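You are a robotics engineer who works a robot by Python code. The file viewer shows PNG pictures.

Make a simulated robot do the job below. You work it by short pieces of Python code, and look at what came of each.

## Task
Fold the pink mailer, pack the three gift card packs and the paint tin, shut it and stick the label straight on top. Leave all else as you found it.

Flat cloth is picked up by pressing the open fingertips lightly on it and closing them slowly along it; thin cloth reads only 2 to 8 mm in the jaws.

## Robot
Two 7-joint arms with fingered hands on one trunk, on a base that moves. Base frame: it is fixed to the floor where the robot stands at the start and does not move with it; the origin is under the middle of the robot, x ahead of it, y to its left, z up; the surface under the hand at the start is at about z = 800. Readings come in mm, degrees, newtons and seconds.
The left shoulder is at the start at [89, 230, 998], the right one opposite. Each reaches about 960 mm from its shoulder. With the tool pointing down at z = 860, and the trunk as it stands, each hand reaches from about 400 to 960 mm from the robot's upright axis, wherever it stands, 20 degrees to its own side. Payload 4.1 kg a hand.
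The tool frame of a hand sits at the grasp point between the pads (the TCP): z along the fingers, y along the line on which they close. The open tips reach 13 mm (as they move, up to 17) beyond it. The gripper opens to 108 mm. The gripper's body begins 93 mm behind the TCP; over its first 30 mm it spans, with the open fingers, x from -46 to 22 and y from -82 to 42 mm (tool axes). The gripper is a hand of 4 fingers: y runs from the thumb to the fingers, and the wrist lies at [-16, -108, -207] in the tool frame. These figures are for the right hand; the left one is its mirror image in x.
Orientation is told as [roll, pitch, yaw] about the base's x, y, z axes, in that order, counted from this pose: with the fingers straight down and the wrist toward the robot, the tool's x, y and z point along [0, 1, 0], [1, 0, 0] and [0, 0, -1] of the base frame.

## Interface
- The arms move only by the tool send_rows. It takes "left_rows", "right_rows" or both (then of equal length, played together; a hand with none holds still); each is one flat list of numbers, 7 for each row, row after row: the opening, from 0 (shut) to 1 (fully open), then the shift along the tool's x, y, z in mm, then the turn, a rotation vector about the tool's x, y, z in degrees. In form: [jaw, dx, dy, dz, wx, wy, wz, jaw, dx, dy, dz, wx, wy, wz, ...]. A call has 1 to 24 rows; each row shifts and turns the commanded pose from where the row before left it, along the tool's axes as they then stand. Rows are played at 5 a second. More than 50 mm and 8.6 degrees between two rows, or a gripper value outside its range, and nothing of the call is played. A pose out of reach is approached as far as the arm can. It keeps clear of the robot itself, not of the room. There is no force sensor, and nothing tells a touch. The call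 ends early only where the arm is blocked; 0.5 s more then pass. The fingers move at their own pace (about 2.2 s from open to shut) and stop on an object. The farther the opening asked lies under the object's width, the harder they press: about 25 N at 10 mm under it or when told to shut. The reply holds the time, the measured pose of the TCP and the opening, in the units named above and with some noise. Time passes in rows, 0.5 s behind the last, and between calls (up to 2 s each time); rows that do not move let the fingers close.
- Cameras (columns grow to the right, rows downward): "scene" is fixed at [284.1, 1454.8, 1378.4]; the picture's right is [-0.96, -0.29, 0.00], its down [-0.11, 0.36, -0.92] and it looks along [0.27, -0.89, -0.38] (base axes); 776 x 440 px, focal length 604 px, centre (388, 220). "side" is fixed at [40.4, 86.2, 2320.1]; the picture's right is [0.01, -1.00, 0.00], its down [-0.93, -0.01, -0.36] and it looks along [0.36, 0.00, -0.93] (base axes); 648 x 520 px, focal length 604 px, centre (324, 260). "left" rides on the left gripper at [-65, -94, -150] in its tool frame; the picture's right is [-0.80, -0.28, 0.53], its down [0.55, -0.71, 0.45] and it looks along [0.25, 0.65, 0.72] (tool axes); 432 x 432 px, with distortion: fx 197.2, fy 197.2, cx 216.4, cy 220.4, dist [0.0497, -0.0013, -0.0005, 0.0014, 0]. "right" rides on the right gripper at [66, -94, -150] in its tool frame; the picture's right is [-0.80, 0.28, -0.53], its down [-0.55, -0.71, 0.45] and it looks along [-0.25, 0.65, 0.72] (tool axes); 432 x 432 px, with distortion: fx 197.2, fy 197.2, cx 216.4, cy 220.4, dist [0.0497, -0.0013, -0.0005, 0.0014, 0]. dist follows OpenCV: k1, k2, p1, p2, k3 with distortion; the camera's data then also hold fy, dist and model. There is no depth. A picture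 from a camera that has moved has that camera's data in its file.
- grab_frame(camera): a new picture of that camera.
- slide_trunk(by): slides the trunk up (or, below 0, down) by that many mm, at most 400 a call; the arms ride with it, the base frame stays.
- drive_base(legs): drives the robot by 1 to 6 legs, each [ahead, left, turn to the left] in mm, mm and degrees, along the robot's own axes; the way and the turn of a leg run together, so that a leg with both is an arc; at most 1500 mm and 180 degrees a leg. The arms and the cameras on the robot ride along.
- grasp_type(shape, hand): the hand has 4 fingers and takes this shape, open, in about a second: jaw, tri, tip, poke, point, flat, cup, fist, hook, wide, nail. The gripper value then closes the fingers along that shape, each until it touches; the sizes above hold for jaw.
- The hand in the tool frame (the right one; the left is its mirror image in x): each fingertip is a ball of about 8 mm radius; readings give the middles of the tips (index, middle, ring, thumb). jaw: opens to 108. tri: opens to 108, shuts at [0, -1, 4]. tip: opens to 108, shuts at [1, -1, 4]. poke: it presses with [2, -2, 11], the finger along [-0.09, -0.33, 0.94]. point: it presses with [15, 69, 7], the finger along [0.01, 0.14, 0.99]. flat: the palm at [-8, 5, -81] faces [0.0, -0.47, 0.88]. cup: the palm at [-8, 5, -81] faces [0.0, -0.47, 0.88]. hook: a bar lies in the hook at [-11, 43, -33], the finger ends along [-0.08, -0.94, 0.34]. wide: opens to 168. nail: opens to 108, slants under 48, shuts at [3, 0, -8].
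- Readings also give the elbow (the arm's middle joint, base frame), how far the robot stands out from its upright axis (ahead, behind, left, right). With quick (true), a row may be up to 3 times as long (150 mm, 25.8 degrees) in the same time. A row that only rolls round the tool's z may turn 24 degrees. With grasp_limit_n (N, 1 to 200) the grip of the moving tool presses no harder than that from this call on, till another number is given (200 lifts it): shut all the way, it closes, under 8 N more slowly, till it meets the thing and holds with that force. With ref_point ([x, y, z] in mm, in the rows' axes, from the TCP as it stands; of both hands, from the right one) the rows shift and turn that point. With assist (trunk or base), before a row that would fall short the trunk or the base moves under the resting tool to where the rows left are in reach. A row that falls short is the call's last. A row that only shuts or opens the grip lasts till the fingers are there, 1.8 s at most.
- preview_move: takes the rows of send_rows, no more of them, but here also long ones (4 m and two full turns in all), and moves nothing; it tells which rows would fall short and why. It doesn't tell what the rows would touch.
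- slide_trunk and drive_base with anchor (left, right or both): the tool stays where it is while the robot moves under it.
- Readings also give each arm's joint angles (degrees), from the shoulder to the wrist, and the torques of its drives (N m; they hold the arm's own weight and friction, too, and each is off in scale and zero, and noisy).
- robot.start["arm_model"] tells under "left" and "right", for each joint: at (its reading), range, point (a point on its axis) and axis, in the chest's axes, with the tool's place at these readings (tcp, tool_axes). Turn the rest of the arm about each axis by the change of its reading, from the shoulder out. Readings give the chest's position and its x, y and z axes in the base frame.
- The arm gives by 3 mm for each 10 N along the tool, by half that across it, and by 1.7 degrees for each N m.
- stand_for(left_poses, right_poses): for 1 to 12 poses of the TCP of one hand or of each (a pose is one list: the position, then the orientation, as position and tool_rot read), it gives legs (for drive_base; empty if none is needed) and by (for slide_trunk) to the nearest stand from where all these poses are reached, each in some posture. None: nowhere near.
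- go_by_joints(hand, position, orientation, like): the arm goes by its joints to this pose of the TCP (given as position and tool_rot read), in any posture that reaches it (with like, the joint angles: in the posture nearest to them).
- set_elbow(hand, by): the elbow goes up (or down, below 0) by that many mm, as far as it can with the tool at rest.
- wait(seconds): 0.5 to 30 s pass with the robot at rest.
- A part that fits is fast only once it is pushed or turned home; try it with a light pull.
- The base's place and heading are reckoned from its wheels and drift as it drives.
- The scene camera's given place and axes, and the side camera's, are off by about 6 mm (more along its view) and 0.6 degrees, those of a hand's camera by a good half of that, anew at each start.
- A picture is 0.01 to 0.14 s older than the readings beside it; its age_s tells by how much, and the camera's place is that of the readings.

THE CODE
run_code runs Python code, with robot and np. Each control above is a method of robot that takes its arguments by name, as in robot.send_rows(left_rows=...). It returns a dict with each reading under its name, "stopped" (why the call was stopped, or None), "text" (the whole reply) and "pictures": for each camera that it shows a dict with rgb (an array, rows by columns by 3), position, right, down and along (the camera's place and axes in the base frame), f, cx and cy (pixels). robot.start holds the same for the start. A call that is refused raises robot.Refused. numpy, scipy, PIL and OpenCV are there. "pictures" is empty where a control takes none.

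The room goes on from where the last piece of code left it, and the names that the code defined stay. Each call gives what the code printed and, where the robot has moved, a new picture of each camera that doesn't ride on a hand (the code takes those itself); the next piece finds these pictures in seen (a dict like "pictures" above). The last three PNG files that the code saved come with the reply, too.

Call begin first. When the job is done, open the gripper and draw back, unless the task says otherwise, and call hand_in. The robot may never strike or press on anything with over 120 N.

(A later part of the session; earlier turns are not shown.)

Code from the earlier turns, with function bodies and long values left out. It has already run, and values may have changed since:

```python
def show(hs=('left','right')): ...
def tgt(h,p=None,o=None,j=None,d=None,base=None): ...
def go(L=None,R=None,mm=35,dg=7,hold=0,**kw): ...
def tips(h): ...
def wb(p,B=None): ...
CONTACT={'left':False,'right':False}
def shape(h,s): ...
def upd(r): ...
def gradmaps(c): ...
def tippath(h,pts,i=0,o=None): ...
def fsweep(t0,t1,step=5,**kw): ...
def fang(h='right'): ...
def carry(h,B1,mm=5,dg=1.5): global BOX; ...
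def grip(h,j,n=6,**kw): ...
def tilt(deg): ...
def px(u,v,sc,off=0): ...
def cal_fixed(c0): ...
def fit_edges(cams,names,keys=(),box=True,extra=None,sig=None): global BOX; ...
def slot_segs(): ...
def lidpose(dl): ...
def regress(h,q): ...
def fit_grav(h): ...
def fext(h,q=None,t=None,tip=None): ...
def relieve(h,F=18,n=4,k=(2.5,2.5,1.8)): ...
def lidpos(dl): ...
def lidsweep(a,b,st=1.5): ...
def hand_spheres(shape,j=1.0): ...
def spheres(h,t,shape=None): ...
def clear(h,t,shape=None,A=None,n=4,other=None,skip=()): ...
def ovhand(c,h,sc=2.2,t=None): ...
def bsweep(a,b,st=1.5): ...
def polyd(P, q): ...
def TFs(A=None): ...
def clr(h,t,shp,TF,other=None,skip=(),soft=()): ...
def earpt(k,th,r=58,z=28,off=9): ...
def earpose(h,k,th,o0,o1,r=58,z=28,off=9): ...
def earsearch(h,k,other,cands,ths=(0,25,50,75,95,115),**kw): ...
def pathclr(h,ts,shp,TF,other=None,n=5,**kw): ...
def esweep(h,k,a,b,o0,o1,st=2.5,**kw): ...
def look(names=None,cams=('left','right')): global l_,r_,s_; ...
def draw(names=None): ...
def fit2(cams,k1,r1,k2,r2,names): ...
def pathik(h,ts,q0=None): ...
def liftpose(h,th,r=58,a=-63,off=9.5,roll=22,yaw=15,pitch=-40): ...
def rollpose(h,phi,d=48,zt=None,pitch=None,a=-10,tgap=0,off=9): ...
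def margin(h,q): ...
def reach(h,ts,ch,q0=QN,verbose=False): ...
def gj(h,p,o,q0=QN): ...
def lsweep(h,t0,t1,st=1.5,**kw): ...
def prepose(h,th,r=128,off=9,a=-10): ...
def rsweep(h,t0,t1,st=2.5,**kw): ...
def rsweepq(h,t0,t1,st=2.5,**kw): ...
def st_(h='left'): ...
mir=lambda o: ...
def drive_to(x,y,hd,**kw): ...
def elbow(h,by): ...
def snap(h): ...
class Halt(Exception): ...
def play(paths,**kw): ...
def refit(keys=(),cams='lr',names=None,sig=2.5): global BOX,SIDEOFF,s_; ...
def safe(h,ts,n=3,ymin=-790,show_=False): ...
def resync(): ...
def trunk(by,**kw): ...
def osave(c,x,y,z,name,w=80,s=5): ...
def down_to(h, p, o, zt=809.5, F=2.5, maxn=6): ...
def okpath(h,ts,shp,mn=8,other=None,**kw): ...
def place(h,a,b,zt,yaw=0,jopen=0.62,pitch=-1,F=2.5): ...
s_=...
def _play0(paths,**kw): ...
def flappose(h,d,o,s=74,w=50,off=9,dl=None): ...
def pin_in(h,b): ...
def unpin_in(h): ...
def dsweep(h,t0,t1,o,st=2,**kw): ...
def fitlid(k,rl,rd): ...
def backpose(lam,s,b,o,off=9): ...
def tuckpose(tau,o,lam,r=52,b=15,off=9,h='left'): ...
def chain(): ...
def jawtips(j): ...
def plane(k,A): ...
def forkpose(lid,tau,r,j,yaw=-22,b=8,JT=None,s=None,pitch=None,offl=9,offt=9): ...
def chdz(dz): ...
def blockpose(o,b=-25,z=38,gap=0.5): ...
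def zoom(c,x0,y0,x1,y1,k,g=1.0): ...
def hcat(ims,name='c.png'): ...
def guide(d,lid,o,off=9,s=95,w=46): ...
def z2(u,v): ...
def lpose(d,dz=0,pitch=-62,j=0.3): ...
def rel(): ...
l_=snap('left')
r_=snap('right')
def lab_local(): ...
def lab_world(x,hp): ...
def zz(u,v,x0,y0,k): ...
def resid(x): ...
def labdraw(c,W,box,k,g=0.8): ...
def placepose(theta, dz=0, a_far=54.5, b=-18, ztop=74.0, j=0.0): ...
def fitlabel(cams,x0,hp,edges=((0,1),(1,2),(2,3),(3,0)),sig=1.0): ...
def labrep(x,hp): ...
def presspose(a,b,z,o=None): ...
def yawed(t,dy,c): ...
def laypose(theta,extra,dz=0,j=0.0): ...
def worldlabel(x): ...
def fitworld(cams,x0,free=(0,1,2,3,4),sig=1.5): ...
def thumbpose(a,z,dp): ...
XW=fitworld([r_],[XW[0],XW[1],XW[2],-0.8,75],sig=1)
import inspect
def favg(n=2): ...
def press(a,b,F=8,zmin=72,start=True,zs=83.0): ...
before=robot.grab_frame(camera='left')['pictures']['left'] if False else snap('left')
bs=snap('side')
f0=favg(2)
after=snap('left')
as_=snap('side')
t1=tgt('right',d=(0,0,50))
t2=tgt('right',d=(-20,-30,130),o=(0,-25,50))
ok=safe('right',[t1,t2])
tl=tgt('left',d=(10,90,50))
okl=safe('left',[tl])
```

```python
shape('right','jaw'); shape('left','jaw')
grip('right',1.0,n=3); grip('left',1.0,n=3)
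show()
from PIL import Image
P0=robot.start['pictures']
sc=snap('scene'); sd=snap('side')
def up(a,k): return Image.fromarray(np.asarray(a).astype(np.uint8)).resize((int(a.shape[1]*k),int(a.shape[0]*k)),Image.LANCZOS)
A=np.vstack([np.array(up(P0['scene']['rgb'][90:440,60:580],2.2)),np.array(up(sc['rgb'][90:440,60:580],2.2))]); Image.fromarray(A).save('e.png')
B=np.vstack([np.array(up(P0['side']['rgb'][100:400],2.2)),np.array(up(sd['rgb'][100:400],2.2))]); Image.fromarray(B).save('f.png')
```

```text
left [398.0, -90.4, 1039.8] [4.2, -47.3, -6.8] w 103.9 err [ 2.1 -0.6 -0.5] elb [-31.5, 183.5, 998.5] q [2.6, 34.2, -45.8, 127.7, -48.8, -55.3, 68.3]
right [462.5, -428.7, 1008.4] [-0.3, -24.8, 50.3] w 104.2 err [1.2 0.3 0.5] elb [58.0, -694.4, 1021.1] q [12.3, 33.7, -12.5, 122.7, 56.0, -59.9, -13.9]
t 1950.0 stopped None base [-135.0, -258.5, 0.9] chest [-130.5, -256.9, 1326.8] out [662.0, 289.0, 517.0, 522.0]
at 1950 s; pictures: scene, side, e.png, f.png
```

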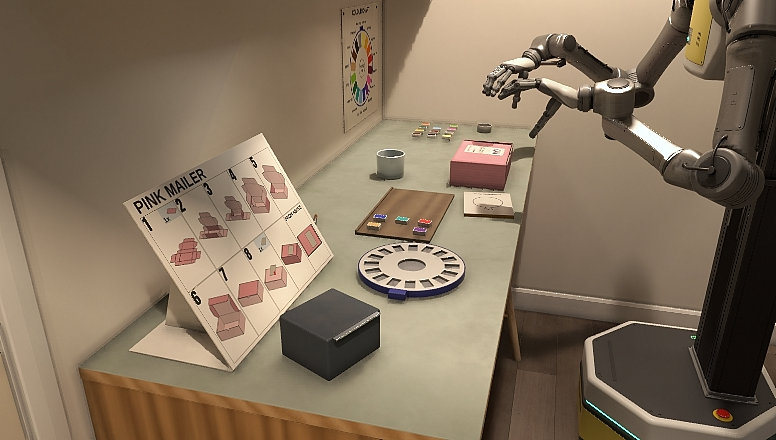

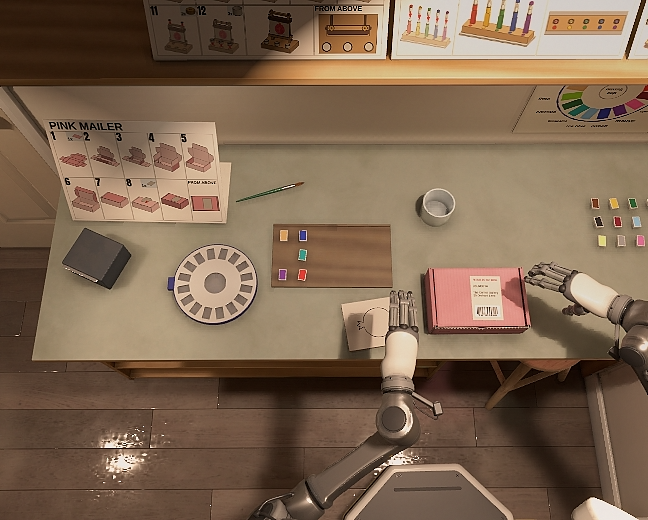

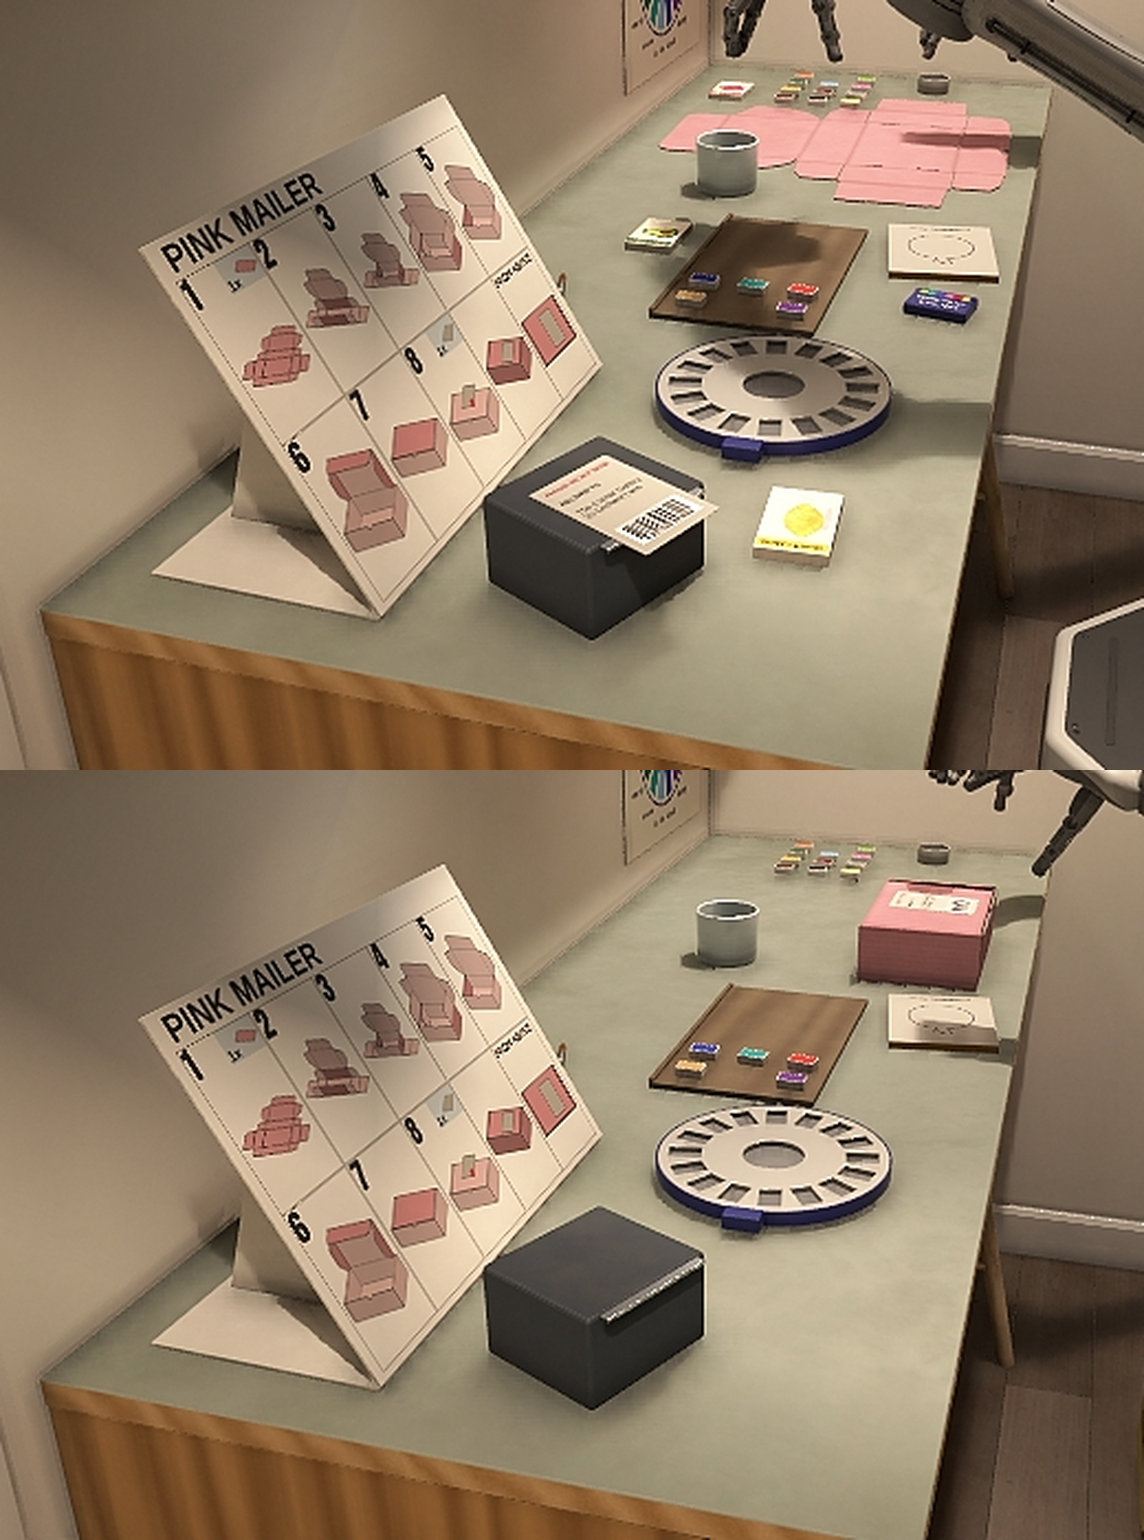

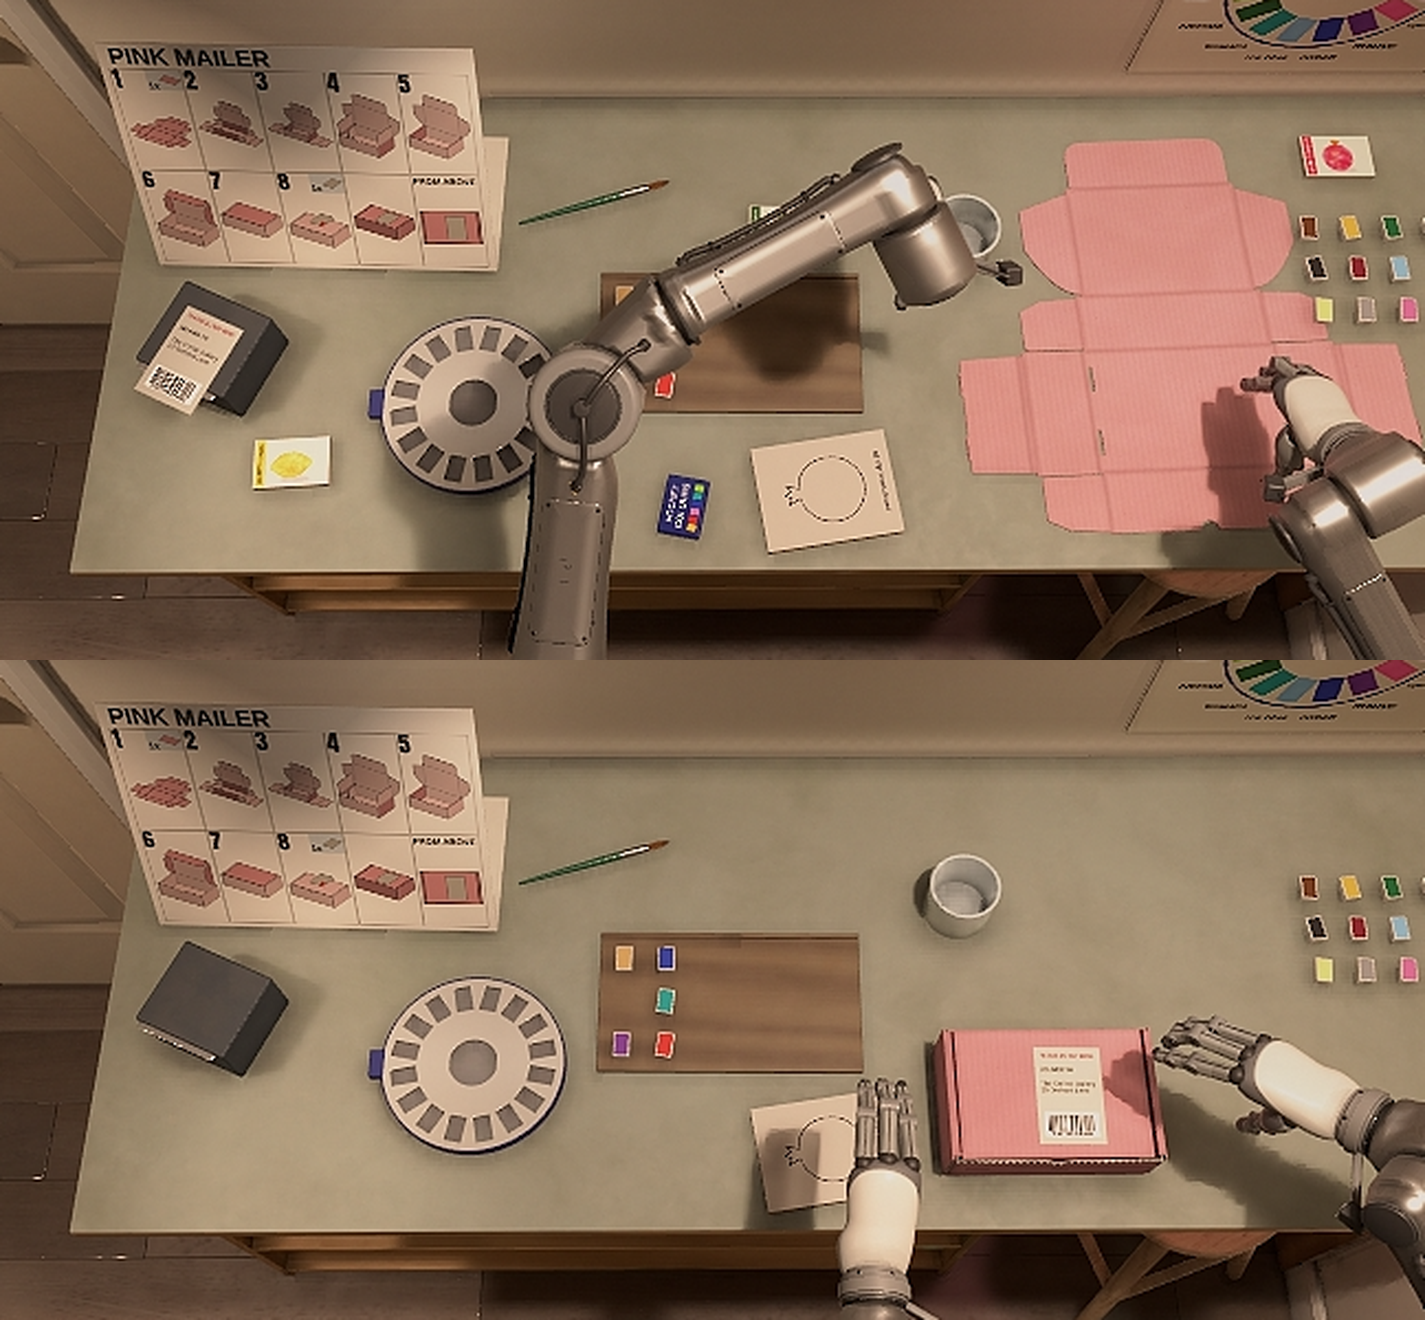

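```python
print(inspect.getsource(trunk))
trunk(90)
upd(robot.wait(seconds=10))
show()
look()
try:
    print(fitworld([l_,r_],XW))
except Exception as e: print('fit',e)
hcat([zoom(s_,415,255,545,345,6),zoom(snap('scene'),435,125,535,200,7.2)],'g.png')
```

```text
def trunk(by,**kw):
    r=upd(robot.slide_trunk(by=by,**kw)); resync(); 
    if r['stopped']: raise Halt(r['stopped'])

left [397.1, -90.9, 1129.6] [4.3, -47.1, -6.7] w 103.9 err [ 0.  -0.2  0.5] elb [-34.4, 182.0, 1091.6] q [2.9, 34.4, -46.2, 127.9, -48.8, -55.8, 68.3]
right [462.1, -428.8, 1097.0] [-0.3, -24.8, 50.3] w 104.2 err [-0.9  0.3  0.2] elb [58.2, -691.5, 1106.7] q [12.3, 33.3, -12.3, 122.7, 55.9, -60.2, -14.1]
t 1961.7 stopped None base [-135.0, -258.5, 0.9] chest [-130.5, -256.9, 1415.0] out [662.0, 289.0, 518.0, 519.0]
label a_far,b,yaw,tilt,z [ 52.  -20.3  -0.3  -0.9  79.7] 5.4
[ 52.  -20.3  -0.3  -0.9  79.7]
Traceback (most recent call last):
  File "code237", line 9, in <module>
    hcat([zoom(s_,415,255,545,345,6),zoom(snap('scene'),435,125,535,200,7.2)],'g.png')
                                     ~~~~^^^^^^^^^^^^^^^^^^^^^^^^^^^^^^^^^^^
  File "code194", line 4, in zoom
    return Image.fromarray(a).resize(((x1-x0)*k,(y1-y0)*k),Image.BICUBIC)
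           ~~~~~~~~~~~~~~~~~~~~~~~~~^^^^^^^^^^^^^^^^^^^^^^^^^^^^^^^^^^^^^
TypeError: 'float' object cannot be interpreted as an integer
at 1962 s; pictures: scene, side, a.png, b.png
```

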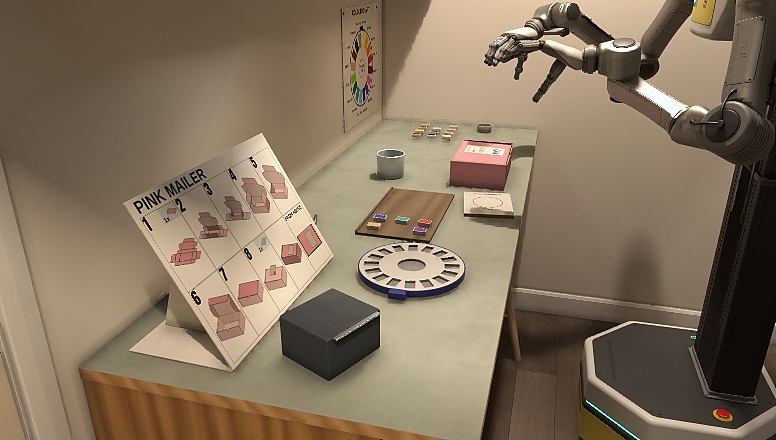

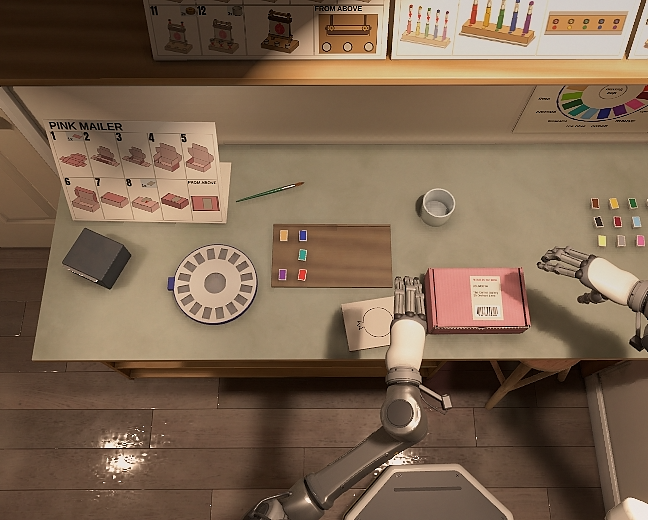

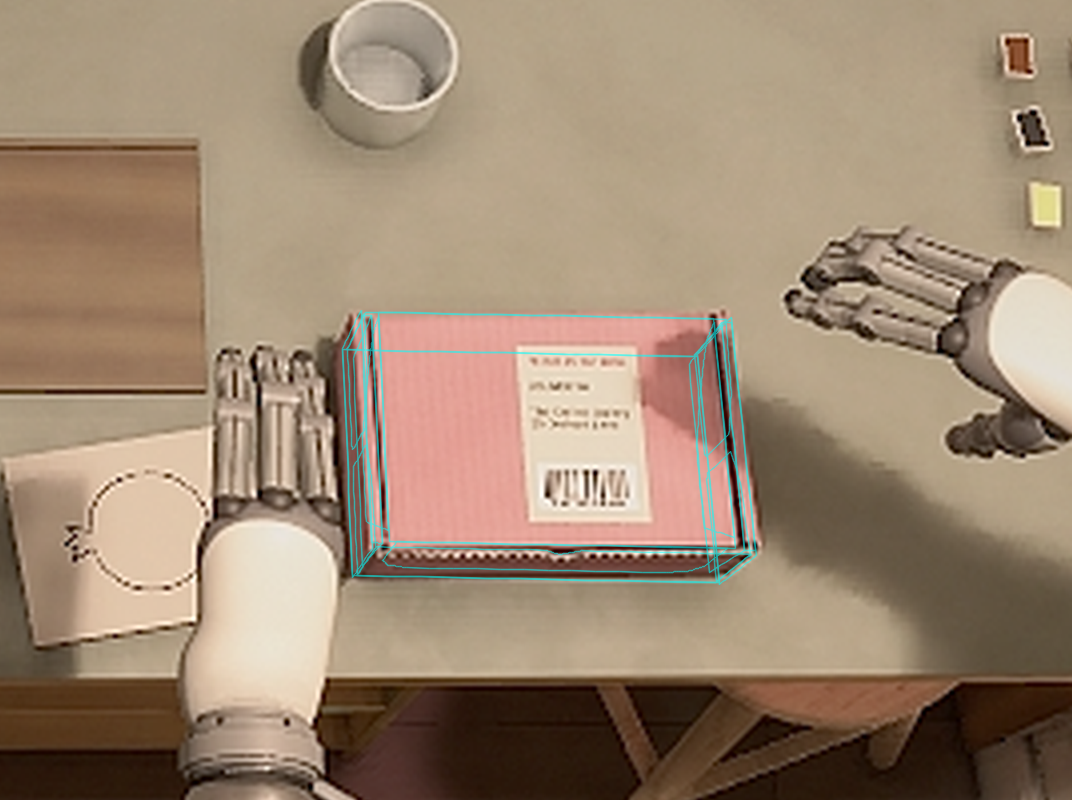

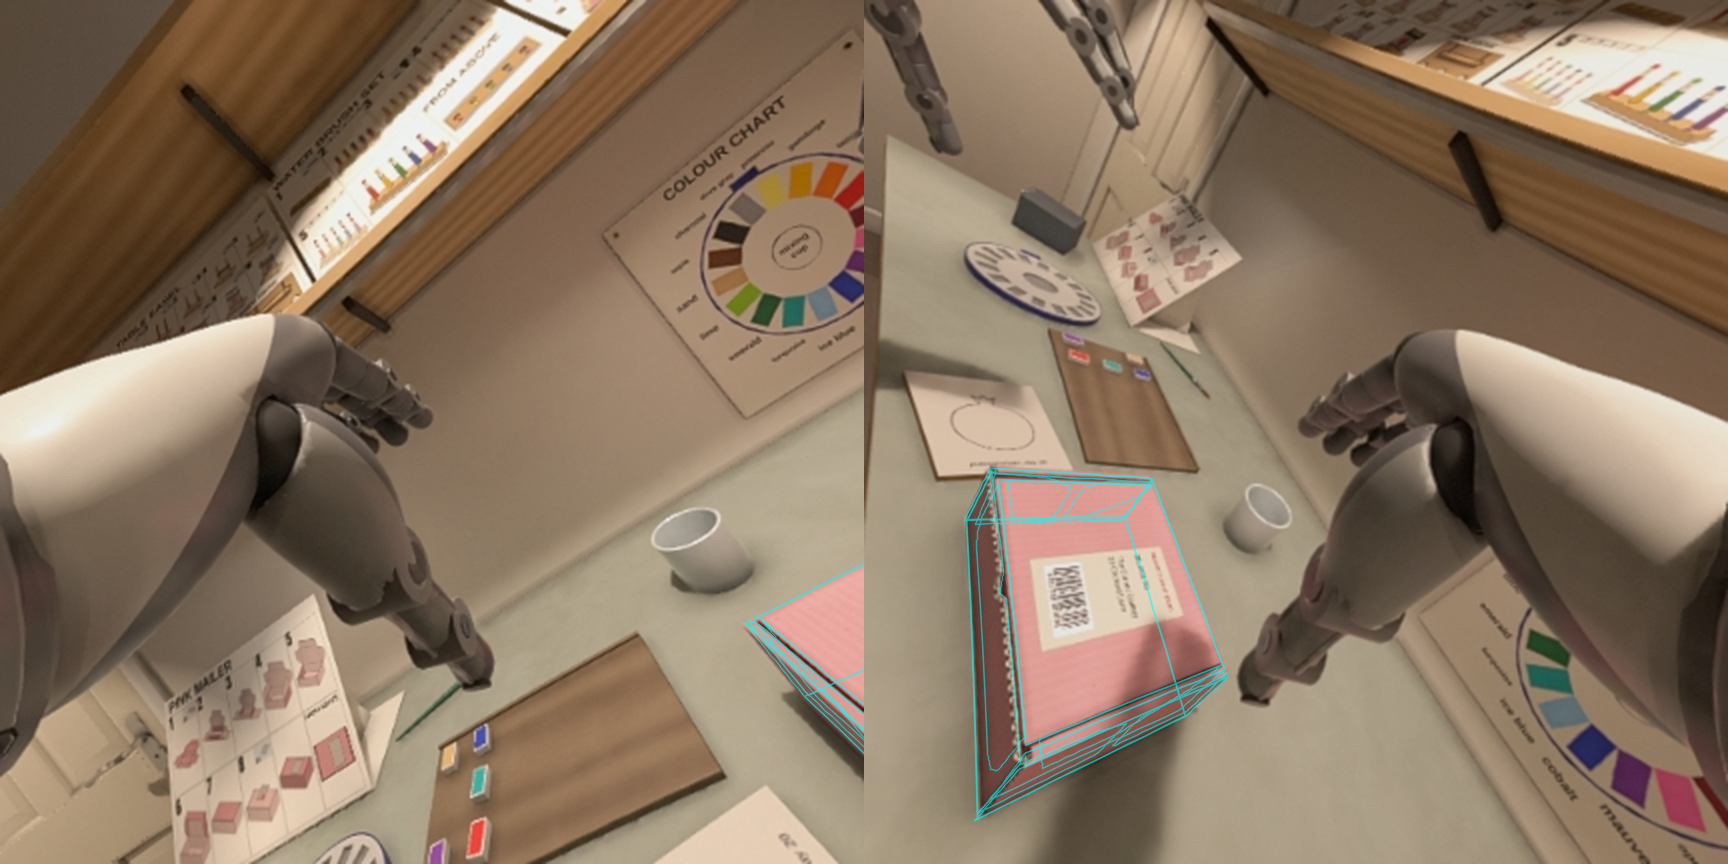

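Request:
hand_in()

```text
Handed in.
```

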